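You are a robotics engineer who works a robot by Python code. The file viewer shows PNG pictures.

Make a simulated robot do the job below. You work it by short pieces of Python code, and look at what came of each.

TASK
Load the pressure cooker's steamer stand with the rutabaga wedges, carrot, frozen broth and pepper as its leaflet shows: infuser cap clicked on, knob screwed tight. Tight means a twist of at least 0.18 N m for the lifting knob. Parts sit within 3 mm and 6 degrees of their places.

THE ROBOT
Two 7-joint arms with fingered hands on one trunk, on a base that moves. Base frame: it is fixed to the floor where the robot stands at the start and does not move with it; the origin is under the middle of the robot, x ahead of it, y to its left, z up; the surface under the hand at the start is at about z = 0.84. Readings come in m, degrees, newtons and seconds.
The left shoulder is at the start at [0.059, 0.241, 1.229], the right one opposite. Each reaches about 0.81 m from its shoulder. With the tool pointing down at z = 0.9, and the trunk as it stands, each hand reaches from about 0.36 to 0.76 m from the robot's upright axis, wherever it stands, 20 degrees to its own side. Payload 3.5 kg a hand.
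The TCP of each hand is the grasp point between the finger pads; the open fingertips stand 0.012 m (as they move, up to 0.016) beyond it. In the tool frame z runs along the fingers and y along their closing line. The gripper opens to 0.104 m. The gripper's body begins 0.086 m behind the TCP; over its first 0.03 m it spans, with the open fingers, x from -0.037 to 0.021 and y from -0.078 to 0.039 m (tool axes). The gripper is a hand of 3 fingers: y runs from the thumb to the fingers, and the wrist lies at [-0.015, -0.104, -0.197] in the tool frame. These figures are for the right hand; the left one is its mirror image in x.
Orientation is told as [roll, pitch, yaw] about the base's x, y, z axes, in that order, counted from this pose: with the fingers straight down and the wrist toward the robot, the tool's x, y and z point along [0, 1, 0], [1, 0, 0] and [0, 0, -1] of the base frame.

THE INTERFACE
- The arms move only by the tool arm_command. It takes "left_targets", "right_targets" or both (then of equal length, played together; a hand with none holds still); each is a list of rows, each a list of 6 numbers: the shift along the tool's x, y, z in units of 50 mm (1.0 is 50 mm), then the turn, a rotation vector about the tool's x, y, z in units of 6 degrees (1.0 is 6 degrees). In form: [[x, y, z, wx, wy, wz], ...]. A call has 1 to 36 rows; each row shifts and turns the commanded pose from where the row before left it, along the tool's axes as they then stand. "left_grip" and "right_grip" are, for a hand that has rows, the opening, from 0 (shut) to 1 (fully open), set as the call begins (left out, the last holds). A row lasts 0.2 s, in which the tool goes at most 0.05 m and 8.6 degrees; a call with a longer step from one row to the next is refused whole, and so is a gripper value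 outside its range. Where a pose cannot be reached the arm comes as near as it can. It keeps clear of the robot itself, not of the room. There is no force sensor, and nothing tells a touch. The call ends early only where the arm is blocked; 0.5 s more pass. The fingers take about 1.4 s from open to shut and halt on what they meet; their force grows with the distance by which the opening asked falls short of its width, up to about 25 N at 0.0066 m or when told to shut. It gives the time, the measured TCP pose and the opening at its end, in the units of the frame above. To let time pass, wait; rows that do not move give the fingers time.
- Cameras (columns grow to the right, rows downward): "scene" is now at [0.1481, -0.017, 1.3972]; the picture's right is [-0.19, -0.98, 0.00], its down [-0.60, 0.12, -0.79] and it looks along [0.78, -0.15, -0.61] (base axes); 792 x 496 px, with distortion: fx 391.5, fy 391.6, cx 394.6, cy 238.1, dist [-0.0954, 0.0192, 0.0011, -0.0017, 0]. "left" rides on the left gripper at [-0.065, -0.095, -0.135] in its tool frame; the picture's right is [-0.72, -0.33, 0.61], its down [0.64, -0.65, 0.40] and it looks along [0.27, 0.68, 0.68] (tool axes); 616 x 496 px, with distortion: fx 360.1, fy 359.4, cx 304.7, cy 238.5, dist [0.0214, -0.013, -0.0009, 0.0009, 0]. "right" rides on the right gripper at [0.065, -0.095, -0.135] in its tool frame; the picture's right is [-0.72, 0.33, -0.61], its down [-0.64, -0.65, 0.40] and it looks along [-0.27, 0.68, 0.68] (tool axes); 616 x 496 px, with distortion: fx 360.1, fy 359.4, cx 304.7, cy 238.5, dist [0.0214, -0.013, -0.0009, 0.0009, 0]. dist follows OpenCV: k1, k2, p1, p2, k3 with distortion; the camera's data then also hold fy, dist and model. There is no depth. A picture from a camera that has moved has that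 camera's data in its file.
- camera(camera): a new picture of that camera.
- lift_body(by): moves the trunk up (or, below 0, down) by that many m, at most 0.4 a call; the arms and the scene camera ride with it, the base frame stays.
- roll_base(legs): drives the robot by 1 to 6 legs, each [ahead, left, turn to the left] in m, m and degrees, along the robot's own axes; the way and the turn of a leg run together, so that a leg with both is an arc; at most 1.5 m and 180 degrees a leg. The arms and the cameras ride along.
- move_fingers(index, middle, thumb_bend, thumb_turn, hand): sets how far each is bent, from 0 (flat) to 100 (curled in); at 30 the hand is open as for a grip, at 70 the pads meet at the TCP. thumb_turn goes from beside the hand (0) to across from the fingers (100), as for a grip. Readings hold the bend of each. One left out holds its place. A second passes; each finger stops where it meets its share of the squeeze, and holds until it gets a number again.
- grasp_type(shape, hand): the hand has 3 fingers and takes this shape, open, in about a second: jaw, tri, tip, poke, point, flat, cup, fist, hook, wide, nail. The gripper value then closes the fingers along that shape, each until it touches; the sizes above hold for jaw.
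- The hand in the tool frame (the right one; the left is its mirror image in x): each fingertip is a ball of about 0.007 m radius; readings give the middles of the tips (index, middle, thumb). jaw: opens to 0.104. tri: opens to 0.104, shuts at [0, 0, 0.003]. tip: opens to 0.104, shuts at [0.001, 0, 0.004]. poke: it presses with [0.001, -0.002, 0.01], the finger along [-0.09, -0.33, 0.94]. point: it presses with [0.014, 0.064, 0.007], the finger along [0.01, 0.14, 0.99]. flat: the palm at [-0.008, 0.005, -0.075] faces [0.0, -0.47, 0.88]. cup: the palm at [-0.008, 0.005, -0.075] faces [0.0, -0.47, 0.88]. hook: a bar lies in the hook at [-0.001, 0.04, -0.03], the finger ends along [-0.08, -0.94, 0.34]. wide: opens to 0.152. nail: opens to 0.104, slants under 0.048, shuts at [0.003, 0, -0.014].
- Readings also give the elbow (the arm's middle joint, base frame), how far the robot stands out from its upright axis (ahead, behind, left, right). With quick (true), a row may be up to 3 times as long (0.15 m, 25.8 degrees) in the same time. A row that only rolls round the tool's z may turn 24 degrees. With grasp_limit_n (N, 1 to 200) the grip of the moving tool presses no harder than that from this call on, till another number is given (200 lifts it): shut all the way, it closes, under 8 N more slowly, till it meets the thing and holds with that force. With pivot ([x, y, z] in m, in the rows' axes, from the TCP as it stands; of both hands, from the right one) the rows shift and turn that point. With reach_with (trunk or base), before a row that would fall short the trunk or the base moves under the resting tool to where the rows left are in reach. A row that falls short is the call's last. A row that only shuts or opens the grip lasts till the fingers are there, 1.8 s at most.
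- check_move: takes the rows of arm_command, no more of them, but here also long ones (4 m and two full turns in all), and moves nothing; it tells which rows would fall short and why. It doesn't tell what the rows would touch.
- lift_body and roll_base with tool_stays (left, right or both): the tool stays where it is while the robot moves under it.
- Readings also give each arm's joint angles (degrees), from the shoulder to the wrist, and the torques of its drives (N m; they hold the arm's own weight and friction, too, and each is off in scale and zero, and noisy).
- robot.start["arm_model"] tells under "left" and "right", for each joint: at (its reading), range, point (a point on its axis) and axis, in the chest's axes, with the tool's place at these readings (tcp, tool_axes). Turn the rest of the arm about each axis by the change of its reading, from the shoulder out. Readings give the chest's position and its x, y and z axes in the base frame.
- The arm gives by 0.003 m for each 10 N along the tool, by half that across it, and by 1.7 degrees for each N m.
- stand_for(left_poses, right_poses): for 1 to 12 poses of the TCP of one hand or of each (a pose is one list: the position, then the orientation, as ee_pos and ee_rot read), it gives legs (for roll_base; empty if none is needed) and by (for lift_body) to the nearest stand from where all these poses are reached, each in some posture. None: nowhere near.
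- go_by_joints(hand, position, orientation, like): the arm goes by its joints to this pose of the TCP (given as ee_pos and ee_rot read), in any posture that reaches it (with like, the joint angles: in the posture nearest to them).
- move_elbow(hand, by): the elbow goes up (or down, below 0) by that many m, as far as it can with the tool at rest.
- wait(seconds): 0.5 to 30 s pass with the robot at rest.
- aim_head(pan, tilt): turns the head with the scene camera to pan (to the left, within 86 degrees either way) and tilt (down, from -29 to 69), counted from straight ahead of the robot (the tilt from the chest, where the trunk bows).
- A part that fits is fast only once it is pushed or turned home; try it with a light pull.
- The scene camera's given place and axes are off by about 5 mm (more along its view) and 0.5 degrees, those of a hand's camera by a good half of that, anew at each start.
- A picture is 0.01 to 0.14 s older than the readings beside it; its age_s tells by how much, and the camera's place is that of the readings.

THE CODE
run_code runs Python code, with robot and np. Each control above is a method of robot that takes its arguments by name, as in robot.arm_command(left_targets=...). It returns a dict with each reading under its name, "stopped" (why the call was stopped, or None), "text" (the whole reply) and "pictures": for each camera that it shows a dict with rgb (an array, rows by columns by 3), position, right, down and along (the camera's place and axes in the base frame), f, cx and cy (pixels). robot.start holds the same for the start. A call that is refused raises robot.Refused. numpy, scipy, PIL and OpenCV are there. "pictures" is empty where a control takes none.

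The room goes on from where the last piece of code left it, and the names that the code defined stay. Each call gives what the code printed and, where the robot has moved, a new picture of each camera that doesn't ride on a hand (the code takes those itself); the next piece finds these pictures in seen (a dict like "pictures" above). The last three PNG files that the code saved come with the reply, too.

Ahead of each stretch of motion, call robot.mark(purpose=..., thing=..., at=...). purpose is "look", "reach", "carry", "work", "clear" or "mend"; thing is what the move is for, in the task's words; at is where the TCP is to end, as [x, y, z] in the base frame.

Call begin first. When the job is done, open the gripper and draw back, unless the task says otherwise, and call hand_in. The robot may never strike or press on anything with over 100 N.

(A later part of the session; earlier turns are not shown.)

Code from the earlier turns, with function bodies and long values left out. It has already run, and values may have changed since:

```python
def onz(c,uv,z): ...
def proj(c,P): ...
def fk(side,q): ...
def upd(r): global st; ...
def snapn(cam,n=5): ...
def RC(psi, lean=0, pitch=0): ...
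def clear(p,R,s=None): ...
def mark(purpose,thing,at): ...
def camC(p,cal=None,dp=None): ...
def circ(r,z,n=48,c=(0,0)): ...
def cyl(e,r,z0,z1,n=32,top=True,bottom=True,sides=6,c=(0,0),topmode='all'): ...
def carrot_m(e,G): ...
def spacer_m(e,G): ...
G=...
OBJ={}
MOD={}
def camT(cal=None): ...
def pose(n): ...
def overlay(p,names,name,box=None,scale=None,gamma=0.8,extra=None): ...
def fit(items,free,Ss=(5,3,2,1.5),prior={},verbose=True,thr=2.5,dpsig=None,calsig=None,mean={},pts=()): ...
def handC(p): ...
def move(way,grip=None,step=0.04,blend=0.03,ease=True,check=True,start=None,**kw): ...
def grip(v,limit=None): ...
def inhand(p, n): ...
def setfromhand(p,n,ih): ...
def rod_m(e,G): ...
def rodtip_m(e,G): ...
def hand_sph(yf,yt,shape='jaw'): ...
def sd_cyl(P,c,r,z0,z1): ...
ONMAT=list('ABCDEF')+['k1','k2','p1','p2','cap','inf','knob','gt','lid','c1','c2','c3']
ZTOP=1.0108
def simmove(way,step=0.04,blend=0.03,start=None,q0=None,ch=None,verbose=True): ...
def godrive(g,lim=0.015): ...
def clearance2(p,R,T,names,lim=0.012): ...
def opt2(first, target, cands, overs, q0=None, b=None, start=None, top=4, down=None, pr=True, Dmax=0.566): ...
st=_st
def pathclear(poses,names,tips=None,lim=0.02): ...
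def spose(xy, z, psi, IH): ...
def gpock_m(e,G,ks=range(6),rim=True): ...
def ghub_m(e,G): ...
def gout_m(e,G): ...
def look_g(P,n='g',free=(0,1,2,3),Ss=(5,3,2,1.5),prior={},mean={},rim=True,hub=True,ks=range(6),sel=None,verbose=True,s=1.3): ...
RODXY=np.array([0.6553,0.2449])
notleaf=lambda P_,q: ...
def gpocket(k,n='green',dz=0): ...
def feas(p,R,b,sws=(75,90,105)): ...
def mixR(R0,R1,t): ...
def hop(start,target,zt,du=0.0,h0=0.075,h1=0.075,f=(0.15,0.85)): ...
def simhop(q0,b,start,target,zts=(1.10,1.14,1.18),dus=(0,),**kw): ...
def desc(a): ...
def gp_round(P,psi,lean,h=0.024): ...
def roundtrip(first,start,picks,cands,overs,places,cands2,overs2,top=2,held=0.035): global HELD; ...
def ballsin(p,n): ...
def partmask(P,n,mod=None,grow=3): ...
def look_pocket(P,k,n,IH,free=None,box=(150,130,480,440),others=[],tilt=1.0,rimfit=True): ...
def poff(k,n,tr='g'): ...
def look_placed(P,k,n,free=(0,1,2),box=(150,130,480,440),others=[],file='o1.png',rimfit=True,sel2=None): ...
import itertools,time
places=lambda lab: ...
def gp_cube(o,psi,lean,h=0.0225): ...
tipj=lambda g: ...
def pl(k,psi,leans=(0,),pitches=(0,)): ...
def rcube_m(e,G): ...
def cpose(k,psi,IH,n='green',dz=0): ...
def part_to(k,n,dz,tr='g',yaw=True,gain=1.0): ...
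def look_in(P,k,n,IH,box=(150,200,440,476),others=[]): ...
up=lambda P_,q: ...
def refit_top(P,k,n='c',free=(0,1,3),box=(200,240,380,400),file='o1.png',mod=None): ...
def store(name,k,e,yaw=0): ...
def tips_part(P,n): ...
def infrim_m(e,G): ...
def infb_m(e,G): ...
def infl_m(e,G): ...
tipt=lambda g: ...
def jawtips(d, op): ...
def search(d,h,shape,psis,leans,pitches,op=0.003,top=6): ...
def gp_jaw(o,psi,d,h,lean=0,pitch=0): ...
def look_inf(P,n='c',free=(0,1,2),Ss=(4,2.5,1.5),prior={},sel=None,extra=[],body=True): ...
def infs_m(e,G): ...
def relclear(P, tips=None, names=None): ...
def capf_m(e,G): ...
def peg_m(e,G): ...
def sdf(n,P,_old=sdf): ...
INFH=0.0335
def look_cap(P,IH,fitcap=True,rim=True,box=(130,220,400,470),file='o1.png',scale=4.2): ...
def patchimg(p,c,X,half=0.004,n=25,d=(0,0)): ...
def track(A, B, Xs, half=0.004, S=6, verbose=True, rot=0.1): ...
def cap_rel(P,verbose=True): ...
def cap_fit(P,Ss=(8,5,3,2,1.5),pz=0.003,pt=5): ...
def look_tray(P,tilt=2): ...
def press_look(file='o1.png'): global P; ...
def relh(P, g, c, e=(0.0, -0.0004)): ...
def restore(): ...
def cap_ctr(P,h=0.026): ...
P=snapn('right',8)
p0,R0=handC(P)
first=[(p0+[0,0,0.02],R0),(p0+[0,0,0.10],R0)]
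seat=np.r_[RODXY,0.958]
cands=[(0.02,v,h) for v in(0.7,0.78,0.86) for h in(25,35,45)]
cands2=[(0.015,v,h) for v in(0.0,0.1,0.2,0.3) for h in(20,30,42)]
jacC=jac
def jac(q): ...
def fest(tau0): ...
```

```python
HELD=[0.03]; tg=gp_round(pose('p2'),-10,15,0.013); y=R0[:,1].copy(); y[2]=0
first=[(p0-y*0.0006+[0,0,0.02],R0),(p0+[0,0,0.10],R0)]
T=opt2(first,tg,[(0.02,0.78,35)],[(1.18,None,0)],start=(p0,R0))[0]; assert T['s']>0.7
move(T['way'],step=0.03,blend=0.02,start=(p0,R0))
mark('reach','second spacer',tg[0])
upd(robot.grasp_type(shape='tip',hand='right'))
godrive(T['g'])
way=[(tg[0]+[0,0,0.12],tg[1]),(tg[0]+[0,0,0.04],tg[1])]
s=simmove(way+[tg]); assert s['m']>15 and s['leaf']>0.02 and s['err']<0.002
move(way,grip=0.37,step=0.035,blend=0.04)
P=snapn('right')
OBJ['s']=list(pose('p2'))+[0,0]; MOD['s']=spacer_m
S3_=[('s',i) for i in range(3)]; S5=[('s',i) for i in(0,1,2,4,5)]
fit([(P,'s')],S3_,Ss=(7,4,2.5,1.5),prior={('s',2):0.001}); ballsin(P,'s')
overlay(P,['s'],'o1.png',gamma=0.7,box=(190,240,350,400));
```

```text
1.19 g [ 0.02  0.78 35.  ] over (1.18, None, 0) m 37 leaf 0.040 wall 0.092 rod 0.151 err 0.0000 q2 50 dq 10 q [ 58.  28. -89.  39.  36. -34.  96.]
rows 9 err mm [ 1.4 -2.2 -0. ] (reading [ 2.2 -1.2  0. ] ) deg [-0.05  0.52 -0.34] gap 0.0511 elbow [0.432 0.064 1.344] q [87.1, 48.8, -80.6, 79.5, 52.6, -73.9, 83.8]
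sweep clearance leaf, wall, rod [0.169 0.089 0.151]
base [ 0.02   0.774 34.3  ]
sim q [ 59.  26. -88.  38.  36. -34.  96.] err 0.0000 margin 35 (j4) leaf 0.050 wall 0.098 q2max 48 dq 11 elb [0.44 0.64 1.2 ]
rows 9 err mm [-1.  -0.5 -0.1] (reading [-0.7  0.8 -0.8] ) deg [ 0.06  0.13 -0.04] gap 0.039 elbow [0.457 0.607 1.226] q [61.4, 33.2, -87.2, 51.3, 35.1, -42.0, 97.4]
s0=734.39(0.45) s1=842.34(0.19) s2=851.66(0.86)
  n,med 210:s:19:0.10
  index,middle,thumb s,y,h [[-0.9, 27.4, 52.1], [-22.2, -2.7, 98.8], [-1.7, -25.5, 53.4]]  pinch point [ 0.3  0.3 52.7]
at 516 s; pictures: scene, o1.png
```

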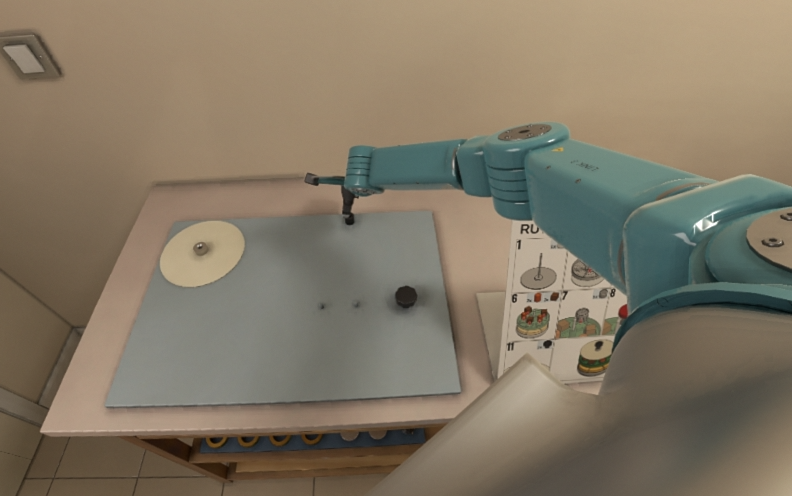

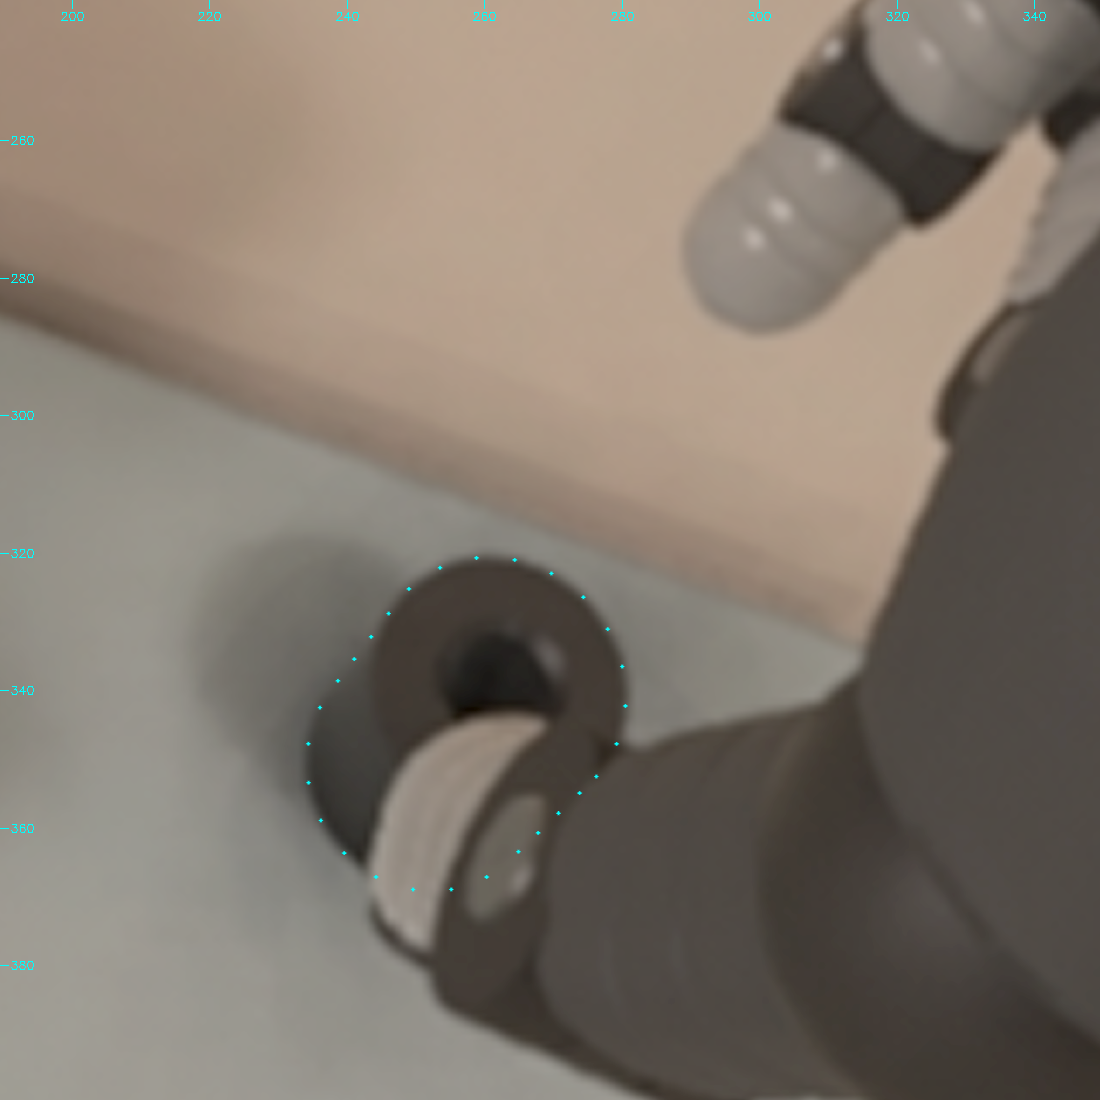

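```python
GPT=np.array([0.0,-0.0005,0.0037])
p0,R0=handC(P); tg=gp_round(pose('s'),-10,15,0.0135); print((tg[0]-p0)*1000)
move([(np.r_[tg[0][:2],p0[2]-0.012],tg[1]),tg],step=0.012,blend=0.005,start=(p0,R0))
P=snapn('right'); fit([(P,'s')],S3_,Ss=(6,4,2.5,1.5),prior={('s',2):0.0008}); ballsin(P,'s')
overlay(P,['s'],'o1.png',gamma=0.7,box=(210,240,370,400));
```

```text
[ -0.7255   0.7315 -39.1442]
rows 5 err mm [ 0.9 -0.   0.7] (reading [ 2.3  0.1 -1.5] ) deg [ 0.17  0.05 -0.03] gap 0.039 elbow [0.442 0.643 1.203] q [58.1, 26.0, -86.4, 36.9, 35.7, -34.3, 94.4]
s0=733.25(0.38) s1=842.87(0.17) s2=851.98(0.60)
  n,med 211:s:24:0.21
  index,middle,thumb s,y,h [[-0.5, 28.7, 13.3], [-21.9, -1.4, 60.0], [-1.3, -24.2, 14.6]]  pinch point [-0.2  2.1 13.9]
at 518 s; pictures: scene, o1.png
```

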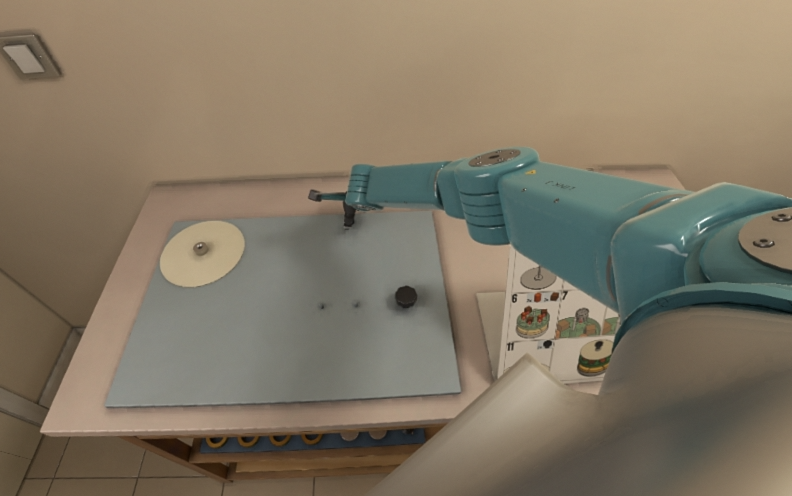

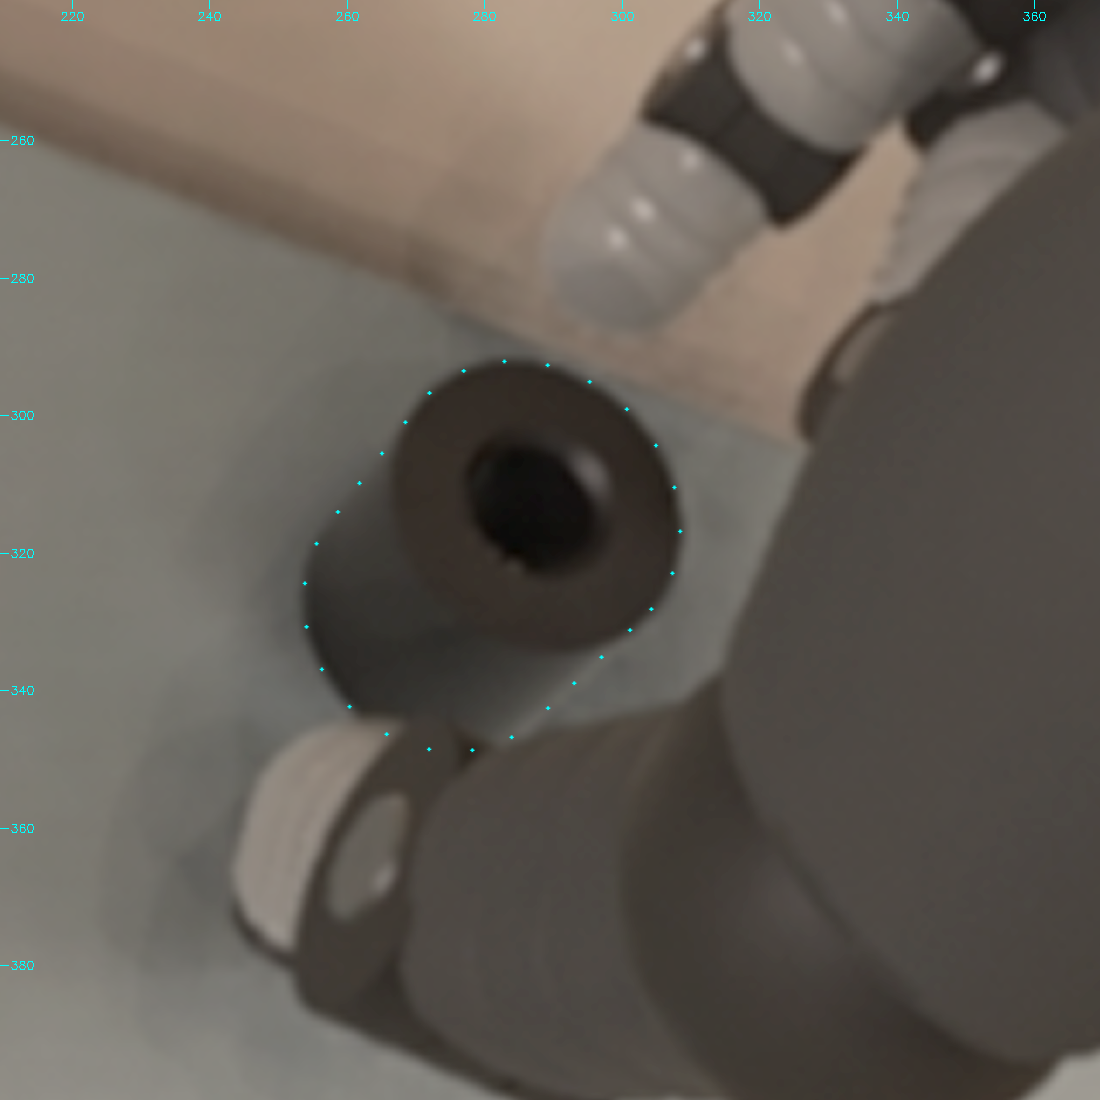

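```python
p0,R0=handC(P); y=R0[:,1]; x=np.cross([0,0,1],y)
move([(p0-y*0.002+x*0.0004,R0)],ease=False,start=(p0,R0))
P=snapn('right'); fit([(P,'s')],S3_,Ss=(5,3,2,1.5),prior={('s',2):0.0008}); ballsin(P,'s')
pp,R_=handC(P); q=pp+R_@GPT-pose('s')[:3]
if abs(q@x)<0.0018 and abs(q@y)<0.002:
    grip(0,10); P=snapn('right'); fit([(P,'s')],S5,Ss=(5,3,2,1.5),prior={('s',2):0.0004,('s',4):2,('s',5):2}); ballsin(P,'s'); IH=inhand(P,'s')
overlay(P,['s'],'o1.png',gamma=0.7,box=(210,240,370,400));
```

```text
rows 1 err mm [ 0.1 -0.1 -1.3] (reading [ 2.4  0.9 -0.1] ) deg [-0.    0.02 -0.  ] gap 0.039 elbow [0.445 0.64  1.206] q [58.1, 26.1, -86.4, 37.6, 35.2, -34.7, 95.1]
s0=732.61(0.38) s1=842.11(0.18) s2=851.54(0.59)
  n,med 212:s:24:0.12
  index,middle,thumb s,y,h [[0.7, 27.3, 12.4], [-20.7, -2.8, 59.1], [-0.2, -25.6, 13.7]]  pinch point [ 1.   0.7 13. ]
gap 0.0169 bend [64.0, 96.0, 62.0, 100.0] tips [[0.001, 0.0141, 0.0036], [-0.009, -0.0035, -0.0518], [0.0, -0.0165, 0.0038]]
s0=731.38(0.57) s1=841.47(0.22) s2=851.55(0.40) s4=0.37(0.93) s5=0.26(1.78)
  n,med 213:s:10:0.09
  index,middle,thumb s,y,h [[2.6, 16.5, 13.2], [-21.6, -1.0, 64.1], [1.6, -14.1, 12.8]]  pinch point [ 1.6  1.9 12.9]
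at 520 s; pictures: scene, o1.png
```

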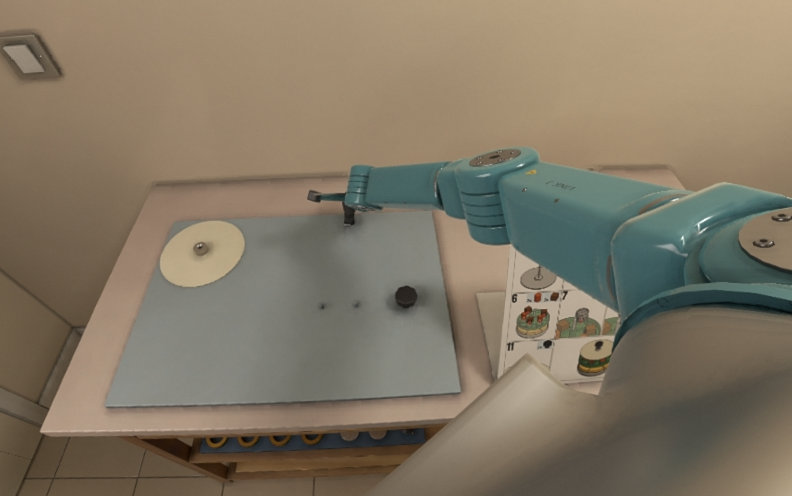

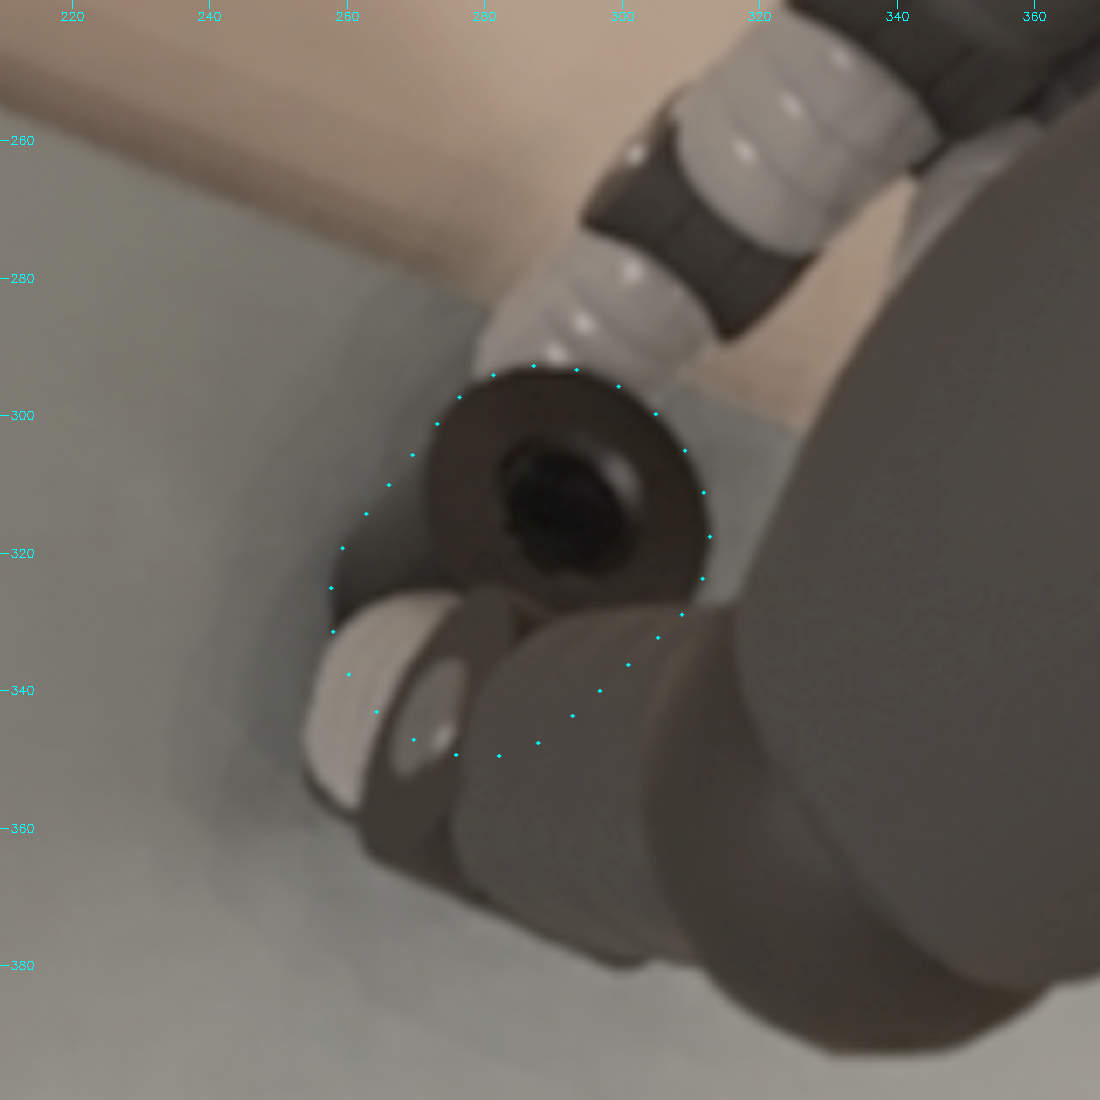

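```python
HELD=[0.025]; p0,R0=handC(P); tg=spose(RODXY,0.958,25,IH)
mark('carry','second spacer',tg[0]); ONMAT.remove('p2')
move([(p0+[0,0,0.025],R0)],step=0.008,start=(p0,R0))
P=snapn('right'); setfromhand(P,'s',IH); fit([(P,'s')],S5,Ss=(5,3,2,1.5),prior={('s',2):0.0004,('s',4):3,('s',5):3}); ballsin(P,'s'); print(((inhand(P,'s')[0]-IH[0])*1000).round(1)); IH1=inhand(P,'s')
assert st['right_finger_gap']>0.013
p0,R0=handC(P)
o=opt2([(p0+[0,0,0.07],R0)],tg,[(0.015,v,h) for v in(0.0,0.06,0.12) for h in(35,42)],[(1.18,None,0)],start=(p0,R0),top=6); T=o[0]; assert T['s']>0.7
move(T['way'],step=0.035,blend=0.03,start=(p0,R0))
godrive(T['g'])
P=snapn('right',8); S2=snapn('scene',12); setfromhand(P,'s',IH1); fit([(P,'s')],S5,Ss=(4,2.5,1.5),prior={('s',2):0.0004,('s',4):3,('s',5):3}); ballsin(P,'s'); IH2=inhand(P,'s'); print(((IH2[0]-IH[0])*1000).round(1))
overlay(P,['s'],'o1.png',box=(210,240,370,400),gamma=0.7)
q=proj(camC(S2),pose('s')[:3][None])[0]
overlay(S2,['s'],'o2.png',box=(int(q[0])-20,max(0,int(q[1])-28),int(q[0])+20,int(q[1])+12),scale=24,gamma=0.6);
```

```text
rows 5 err mm [ 0.2 -0.9  1. ] (reading [ 1.6 -0.9  1. ] ) deg [-0.09  0.01 -0.04] gap 0.0165 elbow [0.453 0.618 1.216] q [59.6, 31.2, -85.6, 47.6, 33.9, -40.2, 96.6]
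s0=731.52(0.65) s1=840.48(0.23) s2=877.50(0.40) s4=0.14(1.01) s5=0.13(2.37)
  n,med 214:s:10:0.06
  index,middle,thumb s,y,h [[2.7, 17.1, 12.6], [-22.7, -0.4, 69.6], [1.7, -14.0, 12.8]]  pinch point [ 1.7  2.  12.9]
[-0.1 -0.  -0. ]
1.15 g [ 0.015  0.06  35.   ] over (1.18, None, 0) m 45 leaf 0.035 wall 0.108 rod 0.129 err 0.0001 q2 43 dq 8 q [ 68.  33. -86.  64.  51. -38.  62.]
1.14 g [ 0.015  0.    42.   ] over (1.18, None, 0) m 45 leaf 0.035 wall 0.108 rod 0.129 err 0.0001 q2 43 dq 8 q [ 68.  33. -85.  61.  48. -40.  68.]
1.14 g [ 0.015  0.    35.   ] over (1.18, None, 0) m 42 leaf 0.035 wall 0.108 rod 0.129 err 0.0000 q2 39 dq 8 q [ 69.  19. -85.  47.  55. -37.  56.]
1.14 g [ 0.015  0.12  35.   ] over (1.18, None, 0) m 45 leaf 0.035 wall 0.108 rod 0.129 err 0.0000 q2 51 dq 8 q [ 66.  44. -86.  75.  49. -37.  64.]
1.13 g [ 0.015  0.06  42.   ] over (1.18, None, 0) m 45 leaf 0.035 wall 0.108 rod 0.129 err 0.0000 q2 52 dq 8 q [ 66.  45. -86.  74.  46. -39.  71.]
1.12 g [ 0.015  0.12  42.   ] over (1.18, None, 0) m 45 leaf 0.035 wall 0.108 rod 0.129 err 0.0000 q2 63 dq 8 q [ 64.  55. -86.  84.  45. -37.  72.]
rows 11 err mm [-1.5  1.6 -2.2] (reading [-2.   1.7 -1.3] ) deg [-0.23 -0.17  0.18] gap 0.0146 elbow [0.49  0.593 1.348] q [88.2, 40.3, -82.6, 80.7, 63.5, -61.1, 60.2]
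sweep clearance leaf, wall, rod [0.135 0.178 0.128]
base [ 0.012  0.052 35.3  ]
s0=646.15(0.61) s1=235.56(0.32) s2=1161.40(0.40) s4=-0.22(1.24) s5=-0.57(2.26)
  n,med 215:s:10:0.07
  index,middle,thumb s,y,h [[3.0, 17.2, 12.5], [-21.6, 0.3, 67.5], [3.0, -14.9, 13.2]]  pinch point [ 1.8  2.  12.9]
[-0.1 -0.2  0. ]
at 529 s; pictures: scene, o1.png, o2.png
```

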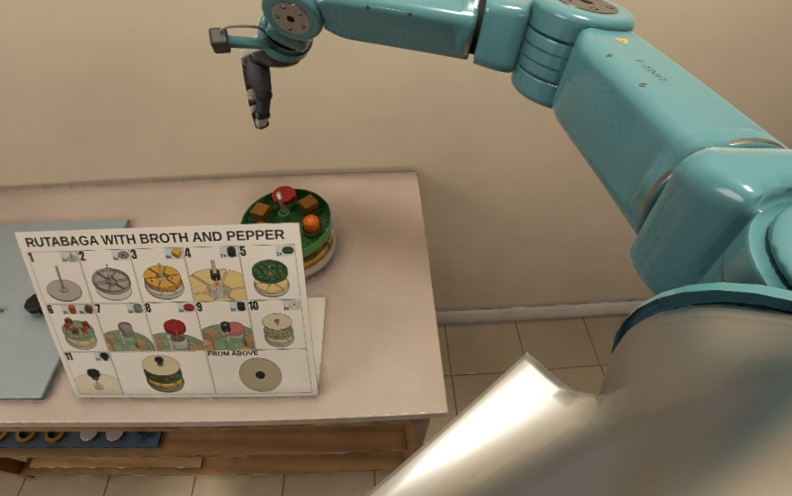

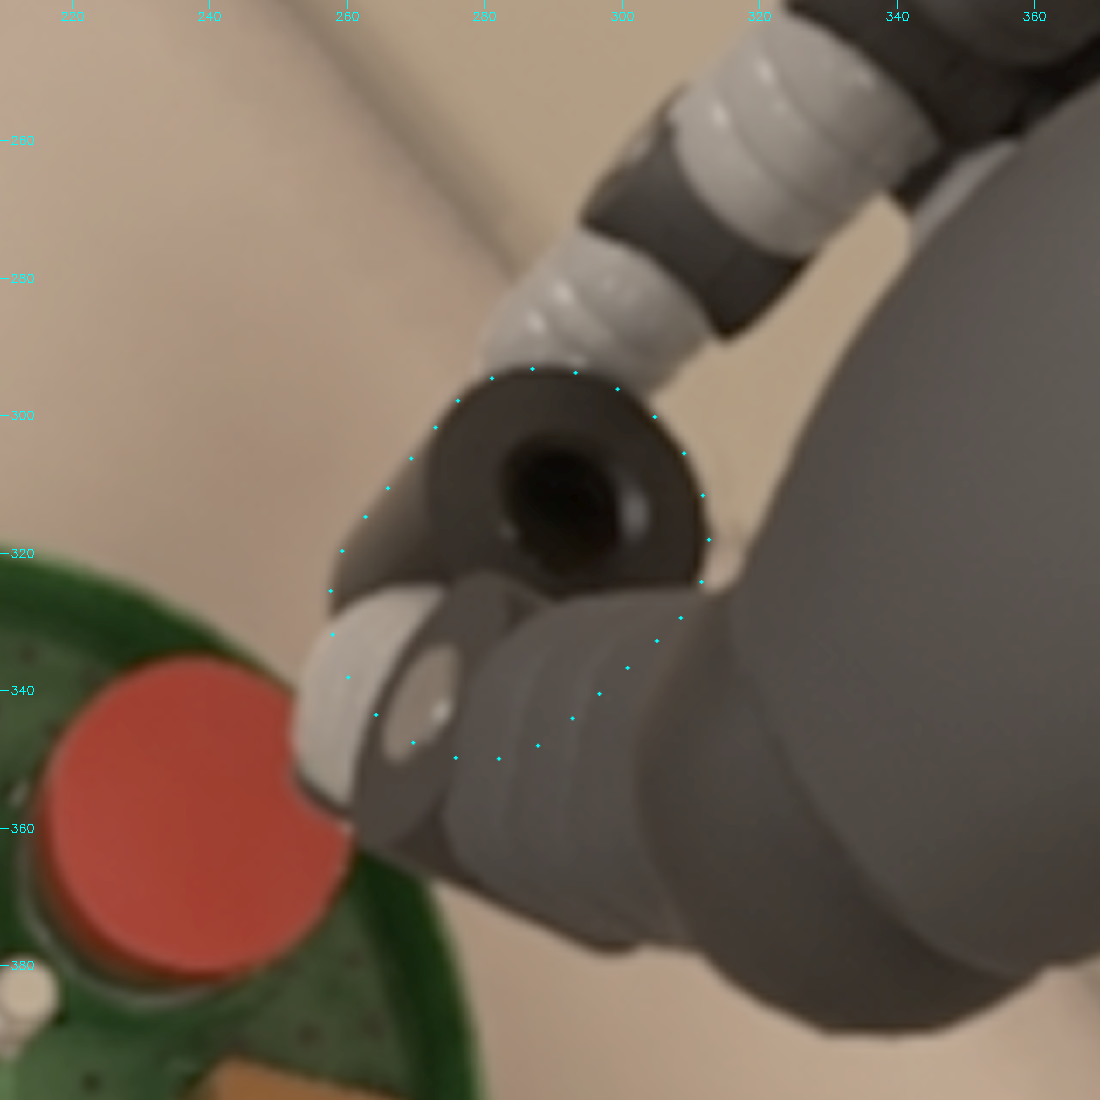

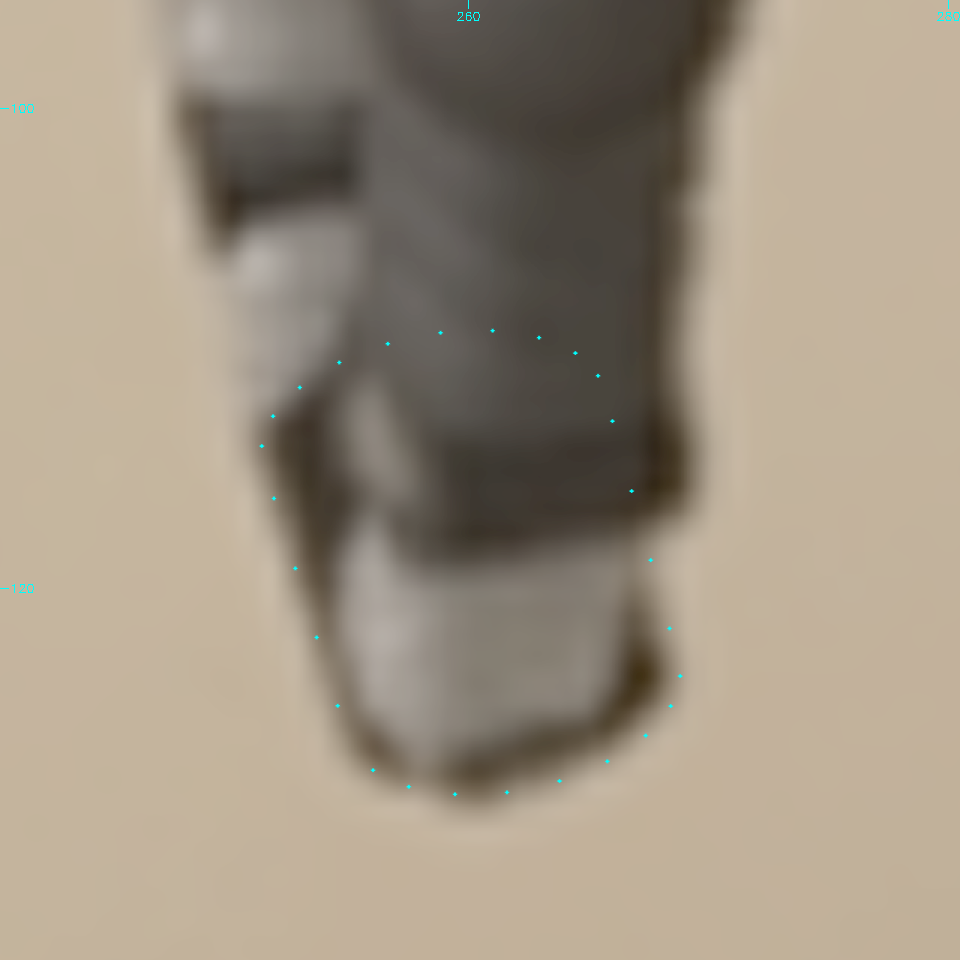

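```python
IH=IH2
tg=spose(RODXY,ZTOP,25,IH); c=camT()
for dz in(0.008,0.015,0.025,0.035): print(dz,proj(c,tg[1].T@(np.r_[RODXY,ZTOP]-tg[0]-[0,0,dz])).round())
way=[(tg[0]+[0,0,0.09],tg[1]),(tg[0]+[0,0,0.025],tg[1])]
s=simmove(way+[(tg[0]+[0,0,-0.053],tg[1])]); assert s['m']>15 and s['leaf']>0.02 and s['err']<0.002
move(way,step=0.03,blend=0.04)
P=snapn('right',8); OBJ['g']=list(pose('green'))
def look_top(P,n,IH,mods=None,box=(120,250,380,496),scale=4.5,fitpart=True,file='o1.png'):
    setfromhand(P,n,IH)
    if fitpart: fit([(P,n)],[(n,0),(n,1)],Ss=(2.5,1.5),prior={(n,0):0.0006,(n,1):0.0006},verbose=2)
    m=partmask(P,n)
    for k in('c1','c2','c3','k1','k2','cap'): m|=partmask(P,k,capf_m if k=='cap' else rcube_m if k[0]=='c' else carrot_m,grow=1)
    sel=lambda P_,q:m[np.clip(q[:,1],0,495).astype(int),np.clip(q[:,0],0,615).astype(int)]==0
    OBJ['g']=list(pose('green'))
    look_g(P,free=range(6),Ss=(6,4,2.5,1.5),prior={('g',0):0.003,('g',1):0.003,('g',4):0.3,('g',5):0.3,('g',3):2},mean={('g',2):0.9178,('g',4):0,('g',5):0},sel=sel,hub=True)
    o=pose('g'); OBJ['stand']=[o[0],o[1],o[2]-0.9178+ZTOP-G['r_h'],0,0,0]; mp=partmask(P,n)
    selr=lambda P_,q:(P_[:,2]>0.962)&(mp[np.clip(q[:,1],0,495).astype(int),np.clip(q[:,0],0,615).astype(int)]==0)
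    fit([(P,'stand',rod_m,selr),(P,'stand',rodtip_m,selr)],[('stand',0),('stand',1)],Ss=(3,2,1.5),prior={('stand',0):0.0007,('stand',1):0.0007})
    d=(pose(n)[:3]-np.r_[pose('stand')[:2],pose('stand')[2]+G['r_h']])*1000; print('part minus rod tip mm',d.round(2),'tilt',pose(n)[4:].round(1))
    if file: overlay(P,[n,('stand',rod_m),('stand',rodtip_m),('g',gpock_m),('g',gout_m),('g',ghub_m)],file,box=box,scale=scale,gamma=0.7)
    return d
d=look_top(P,'s',IH)
```

```text
0.008 [272. 335.]
0.015 [268. 340.]
0.025 [262. 346.]
0.035 [257. 352.]
sim q [ 69.  31. -88.  61.  53. -37.  61.] err 0.0001 margin 53 (j2) leaf 0.036 wall 0.182 q2max 40 dq 4 elb [ 0.46 -0.09  1.25]
rows 6 err mm [0.3 0.1 1.9] (reading [ 0.  -0.2  1.3] ) deg [-0.13  0.11 -0.17] gap 0.0022 elbow [ 0.472 -0.106  1.292] q [76.2, 35.5, -85.8, 70.3, 56.6, -47.1, 61.2]
s0=655.44(0.39) s1=244.93(0.58)
g0=654.93(0.13) g1=245.75(0.08) g2=917.13(0.26) g3=8.63(0.12) g4=-0.01(0.15) g5=0.33(0.18)
  n,med 217r:g:32:0.29 217:g:28:0.11 217:g:34:0.14
stand0=654.92(0.66) stand1=245.26(0.14)
  n,med 217:stand:22:0.20 217:stand:1:1.55
part minus rod tip mm [ 0.52 -0.33 27.62] tilt [-0.1  0.1]
at 531 s; pictures: scene, o1.png
```

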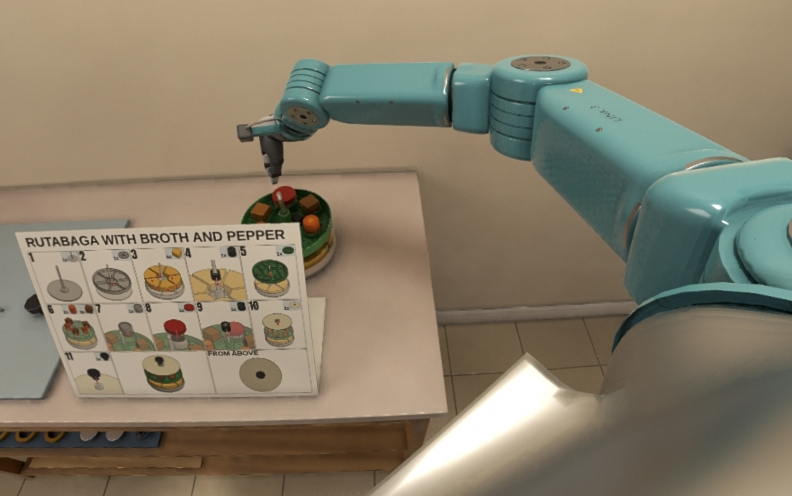

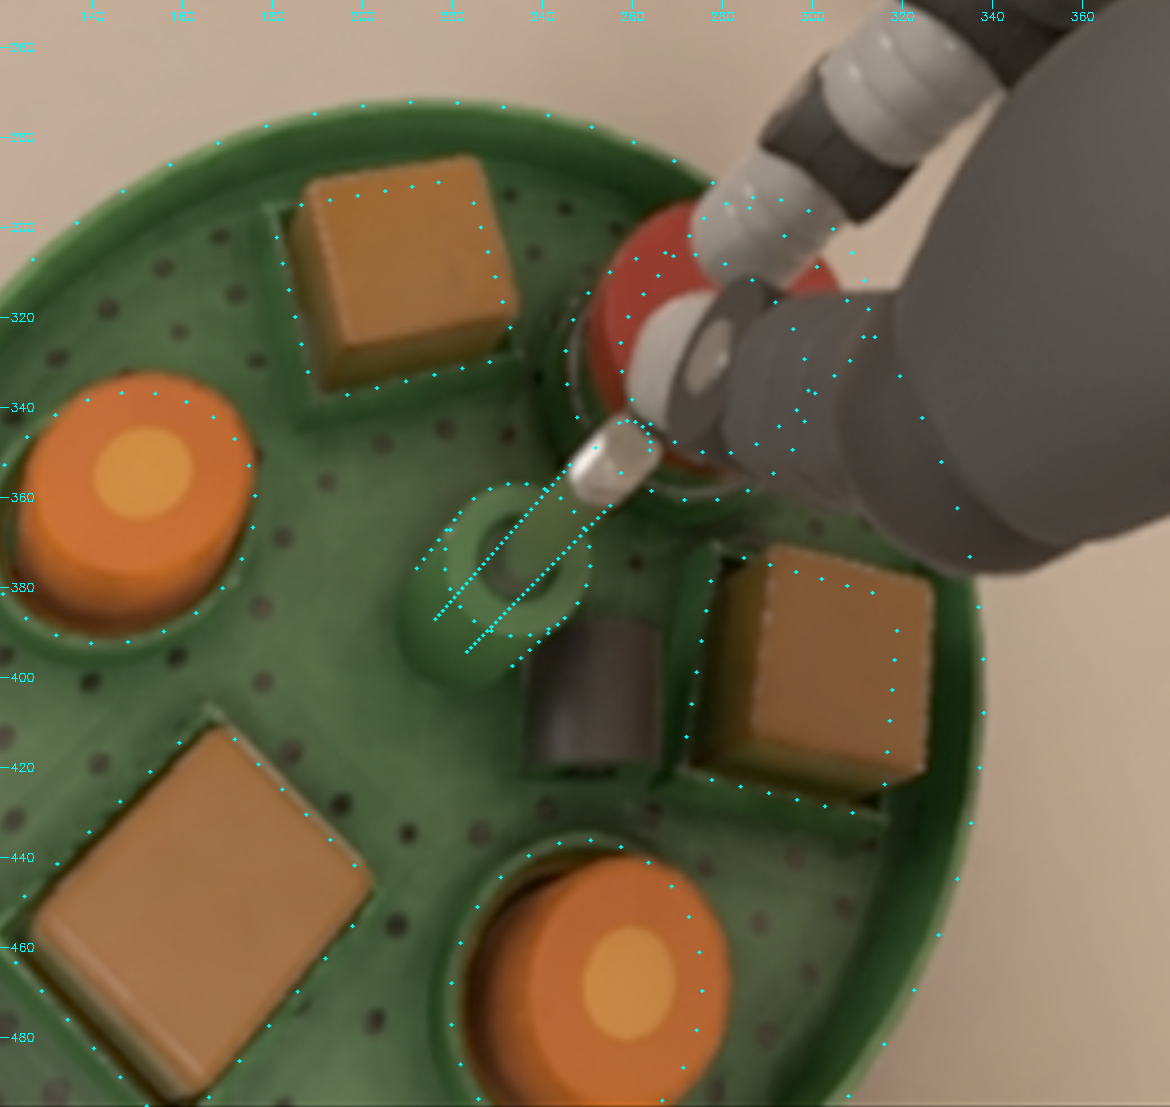

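```python
PD=P; SD=snapn('scene',16); GD=list(OBJ['g'])
def lying_m(e,G):
    # cylinder lying along its local x, centre at z=r
    r,h=G['p_r'],G['p_h']; M=np.array([[0,0,1.],[0,1,0],[-1,0,0]]); off=np.array([-h/2,0,r]); el=M.T@(e-off)
    out=cyl(el,r,0,h,20,top=False,bottom=False,sides=7)
    for z,sg in((0,-1),(h,1)):
        P_,T_,N_=circ(r,z,20); f=((el-P_)*N_).sum(1)/np.linalg.norm(el-P_,axis=1); face=(el[2]-z)*sg>0
        out.append((P_,T_,(f<-0.1) if face else (f>0.1)))
    return [(a@M.T+off,b@M.T,v) for a,b,v in out]
c=camC(PD,dp=PD.get('dp')); zf=pose('g')[2]+0.003
X=onz(c,np.array([251.,403.5]),zf+0.0107); d=X[:2]-pose('g')[:2]; print(X,np.hypot(*d),np.degrees(np.arctan2(d[1],d[0])))
a=onz(c,np.array([[251,388.],[251,420.]]),zf+0.0107); dd=a[0]-a[1]; yaw=np.degrees(np.arctan2(dd[1],dd[0])); print(yaw)
OBJ['L']=[X[0],X[1],zf,yaw,0,0]; MOD['L']=lying_m; mh=partmask(PD,'g',ghub_m,grow=1)
selL=lambda P_,q:mh[np.clip(q[:,1],0,495).astype(int),np.clip(q[:,0],0,615).astype(int)]==0
fit([(PD,'L',lying_m,selL)],[('L',0),('L',1),('L',3)],Ss=(4,2.5,1.5),thr=1.2)
d=pose('L')[:2]-pose('g')[:2]; print('r',np.hypot(*d),'theta',np.degrees(np.arctan2(d[1],d[0])),'yaw',pose('L')[3])
overlay(PD,['L'],'o1.png',box=(200,345,310,455),scale=10,gamma=0.5)
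q=proj(camC(SD),pose('L')[:3][None])[0]
overlay(SD,['L'],'o2.png',box=(int(q[0])-50,int(q[1])-45,int(q[0])+50,int(q[1])+40),scale=11,gamma=0.6);
```

```text
[0.6618 0.2232 0.9308] 0.023583797629295394 -73.11069426861934
51.01018500881388
L0=663.32(0.17) L1=223.81(0.16) L3=49.96(1.63)
  n,med 217:L:25:0.24
r 0.023490725525206077 theta -69.06713978553061 yaw 49.96243921491145
at 531 s; pictures: o1.png, o2.png
```

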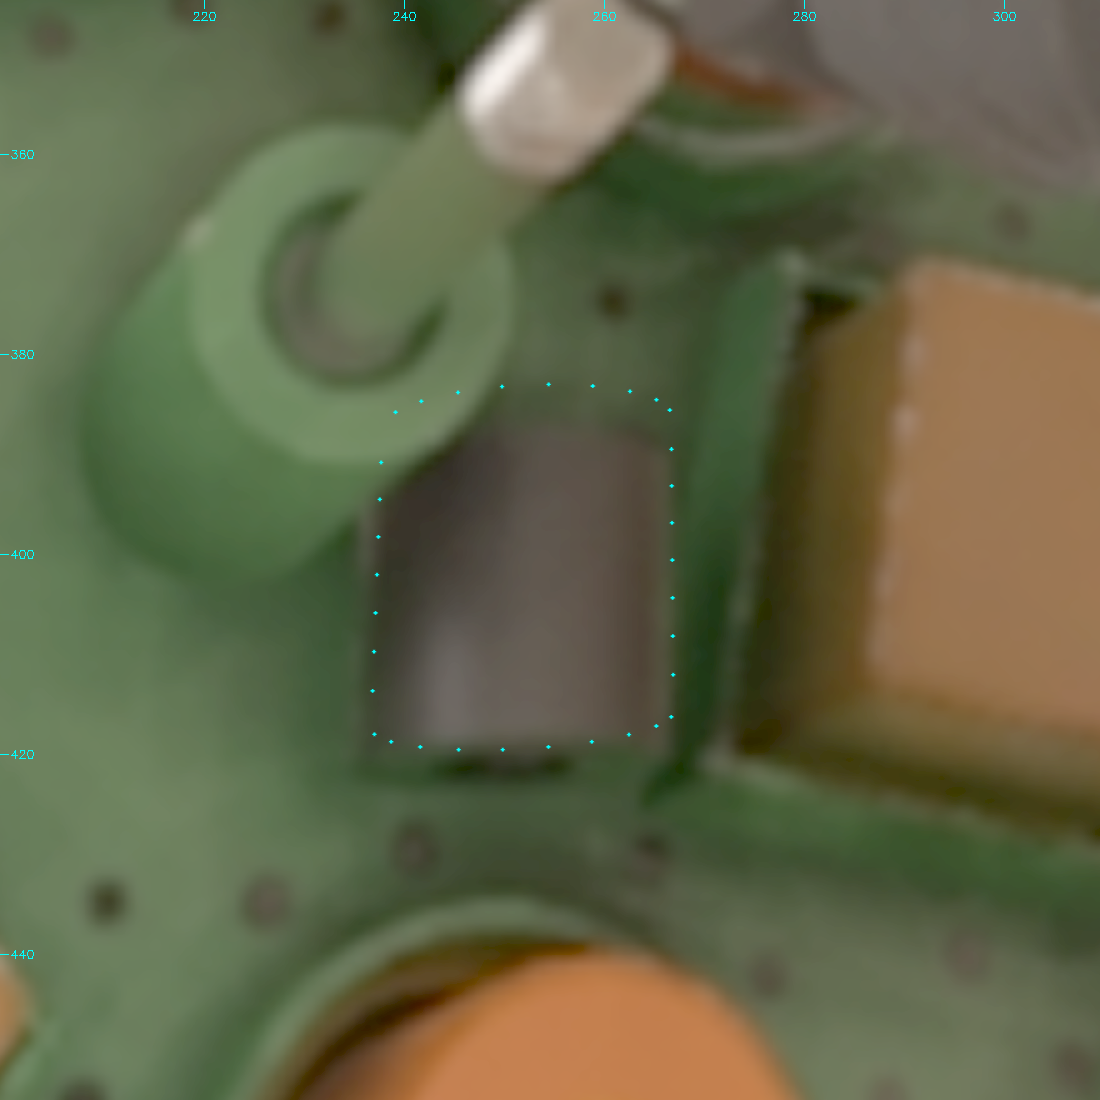

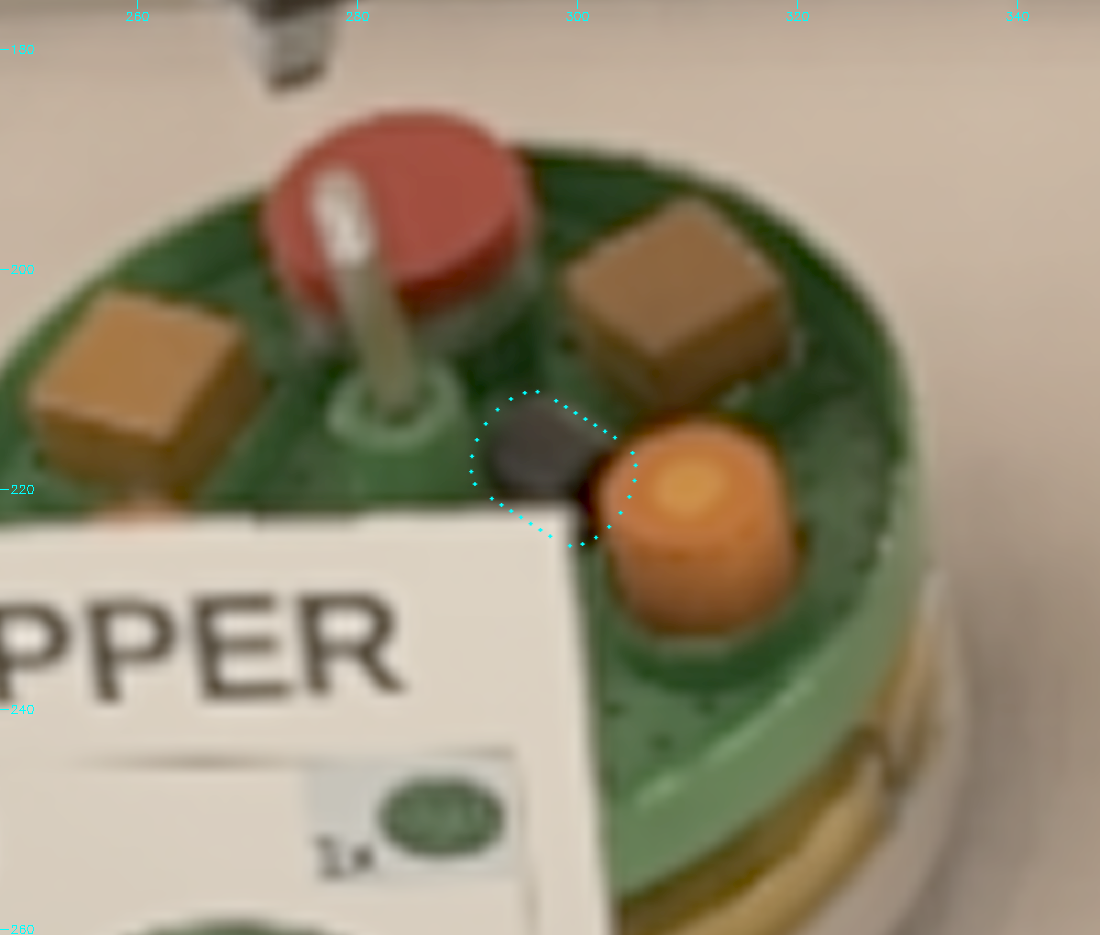

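```python
HUB=pose('green')[:2].copy(); ZF=0.9208
d=pose('L')[:2]-pose('g')[:2]-0.0022*np.array([np.cos(np.radians(50)),np.sin(np.radians(50))]); print(d*1000,np.hypot(*d)); LC=d.copy(); LY=50.
# check where the other parts sit now
for n,k in(('c2',1),('k1',2),('c1',3),('k2',4),('c3',5)):
    o=gpocket(k,'g'); OBJ['t']=list(o); mod=rcube_m if n[0]=='c' else carrot_m
    fit([(PD,'t',mod,up)],[('t',0),('t',1)]+([('t',3)] if n[0]=='c' else []),Ss=(4,2.5,1.5),prior={('t',0):0.002,('t',1):0.002,('t',3):3},verbose=False); poff(k,'t')
def env_sdf(X):
    out={}
    for n in('ghub','rod','c1','c2','c3'): out[n]=sdf(n,X)
    for n in('k1','k2'): o=pose(n); out[n]=sd_cyl(X,o,0.0149,0,o[2]+0.0308)
    o=pose('cap'); out['cap']=sd_cyl(X,o,0.0231,o[2],o[2]+0.0102); o=pose('inf'); out['inf']=sd_cyl(X,o,0.0198,0,o[2]+0.03)
    out['walls']=sdf('gwalls',X); out['floor']=X[:,2]-ZF; out['rim']=sdf('grim',X); return out
def hand_pts(half):
    H=hand_sph(half+0.0068,-half-0.0075,'tip'); S=np.concatenate(list(H.values())); lab=np.concatenate([[k]*len(v) for k,v in H.items()]); return S,lab
def env_clear(p,R,half,detail=False):
    S,lab=hand_pts(half); X=p+S[:,:3]@R.T; E=env_sdf(X)
    if detail: return sorted((round(float((v-S[:,3])[lab==k].min()*1000),1),k,n) for n,v in E.items() for k in('index','thumb','middle','body'))[:5]
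    return min((v-S[:,3]).min() for v in E.values())*1000
t0=time.time(); res=[]
for th in np.arange(218.5,340,10):
    best=None
    for r in(0.022,0.025):
        for dpsi in(-15,0,15):
            for lean in(-45,-30,-15,0,15,30,45):
                psi=th+90-360+dpsi; R=RC(psi,lean); c=np.r_[HUB+r*np.array([np.cos(np.radians(th)),np.sin(np.radians(th))]),ZF+0.016]
                m=env_clear(c-R@GPT,R,0.0125)
                if best is None or m>best[0]: best=(m,r,psi,lean,env_clear(c-R@GPT,R,0.0125,True)[:3])
    print(th,best)
print(time.time()-t0)
```

```text
[  6.9785 -23.6256] 0.024634723738712255
  t in pocket 1: radial, tangential, height mm [ 0.3 -0.4  0. ] tilt 0.0 yaw -0.5
  t in pocket 2: radial, tangential, height mm [-0.8 -0.4  0. ] tilt 0.0 yaw 0.0
  t in pocket 3: radial, tangential, height mm [-1.   1.4  0. ] tilt 0.0 yaw 0.3
  t in pocket 4: radial, tangential, height mm [1.3 1.  0. ] tilt 0.0 yaw 0.0
  t in pocket 5: radial, tangential, height mm [2.6 0.2 0. ] tilt 0.0 yaw 0.9
218.5 (np.float64(2.2262611674086035), 0.022, np.float64(-51.5), -15, [(2.2, 'index', 'walls'), (2.7, 'thumb', 'walls'), (3.2, 'body', 'rod')])
228.5 (np.float64(0.994471317966119), 0.022, np.float64(-41.5), -15, [(1.0, 'thumb', 'c1'), (1.9, 'index', 'c3'), (2.0, 'thumb', 'walls')])
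238.5 (np.float64(-0.42393855599583835), 0.022, np.float64(-31.5), -15, [(-0.4, 'thumb', 'c1'), (0.8, 'index', 'c3'), (2.2, 'thumb', 'walls')])
248.5 (np.float64(-0.9051823874982428), 0.022, np.float64(-21.5), -15, [(-0.9, 'thumb', 'c1'), (0.6, 'index', 'c3'), (3.1, 'index', 'walls')])
258.5 (np.float64(0.4770413681277307), 0.022, np.float64(3.5), 15, [(0.5, 'thumb', 'c1'), (1.4, 'index', 'c3'), (2.8, 'thumb', 'k2')])
268.5 (np.float64(0.6525484192264428), 0.022, np.float64(-1.5), -15, [(0.7, 'thumb', 'c1'), (0.8, 'index', 'cap'), (2.0, 'index', 'walls')])
278.5 (np.float64(0.4931931050014115), 0.022, np.float64(8.5), 0, [(0.5, 'index', 'cap'), (2.1, 'thumb', 'walls'), (2.2, 'thumb', 'k2')])
288.5 (np.float64(-1.281752882835694), 0.022, np.float64(3.5), 0, [(-1.3, 'index', 'c3'), (-0.9, 'index', 'cap'), (-0.0, 'index', 'walls')])
298.5 (np.float64(-3.7681097350358623), 0.022, np.float64(13.5), 15, [(-3.8, 'index', 'cap'), (-2.7, 'thumb', 'k2'), (0.2, 'index', 'inf')])
308.5 (np.float64(-4.687853615649128), 0.022, np.float64(53.5), 0, [(-4.7, 'index', 'cap'), (-4.1, 'thumb', 'k2'), (-0.9, 'index', 'inf')])
318.5 (np.float64(-1.644673589179405), 0.025, np.float64(63.5), -15, [(-1.6, 'index', 'cap'), (-1.5, 'index', 'walls'), (-1.2, 'thumb', 'k2')])
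328.5 (np.float64(-0.9652766845725681), 0.022, np.float64(73.5), -15, [(-1.0, 'thumb', 'c3'), (-0.2, 'thumb', 'walls'), (0.8, 'index', 'walls')])
338.5 (np.float64(-2.2045493842577524), 0.022, np.float64(68.5), -15, [(-2.2, 'index', 'walls'), (0.0, 'index', 'cap'), (1.3, 'index', 'inf')])
1.6056628227233887
at 531 s; pictures: none, as the robot has not moved
```

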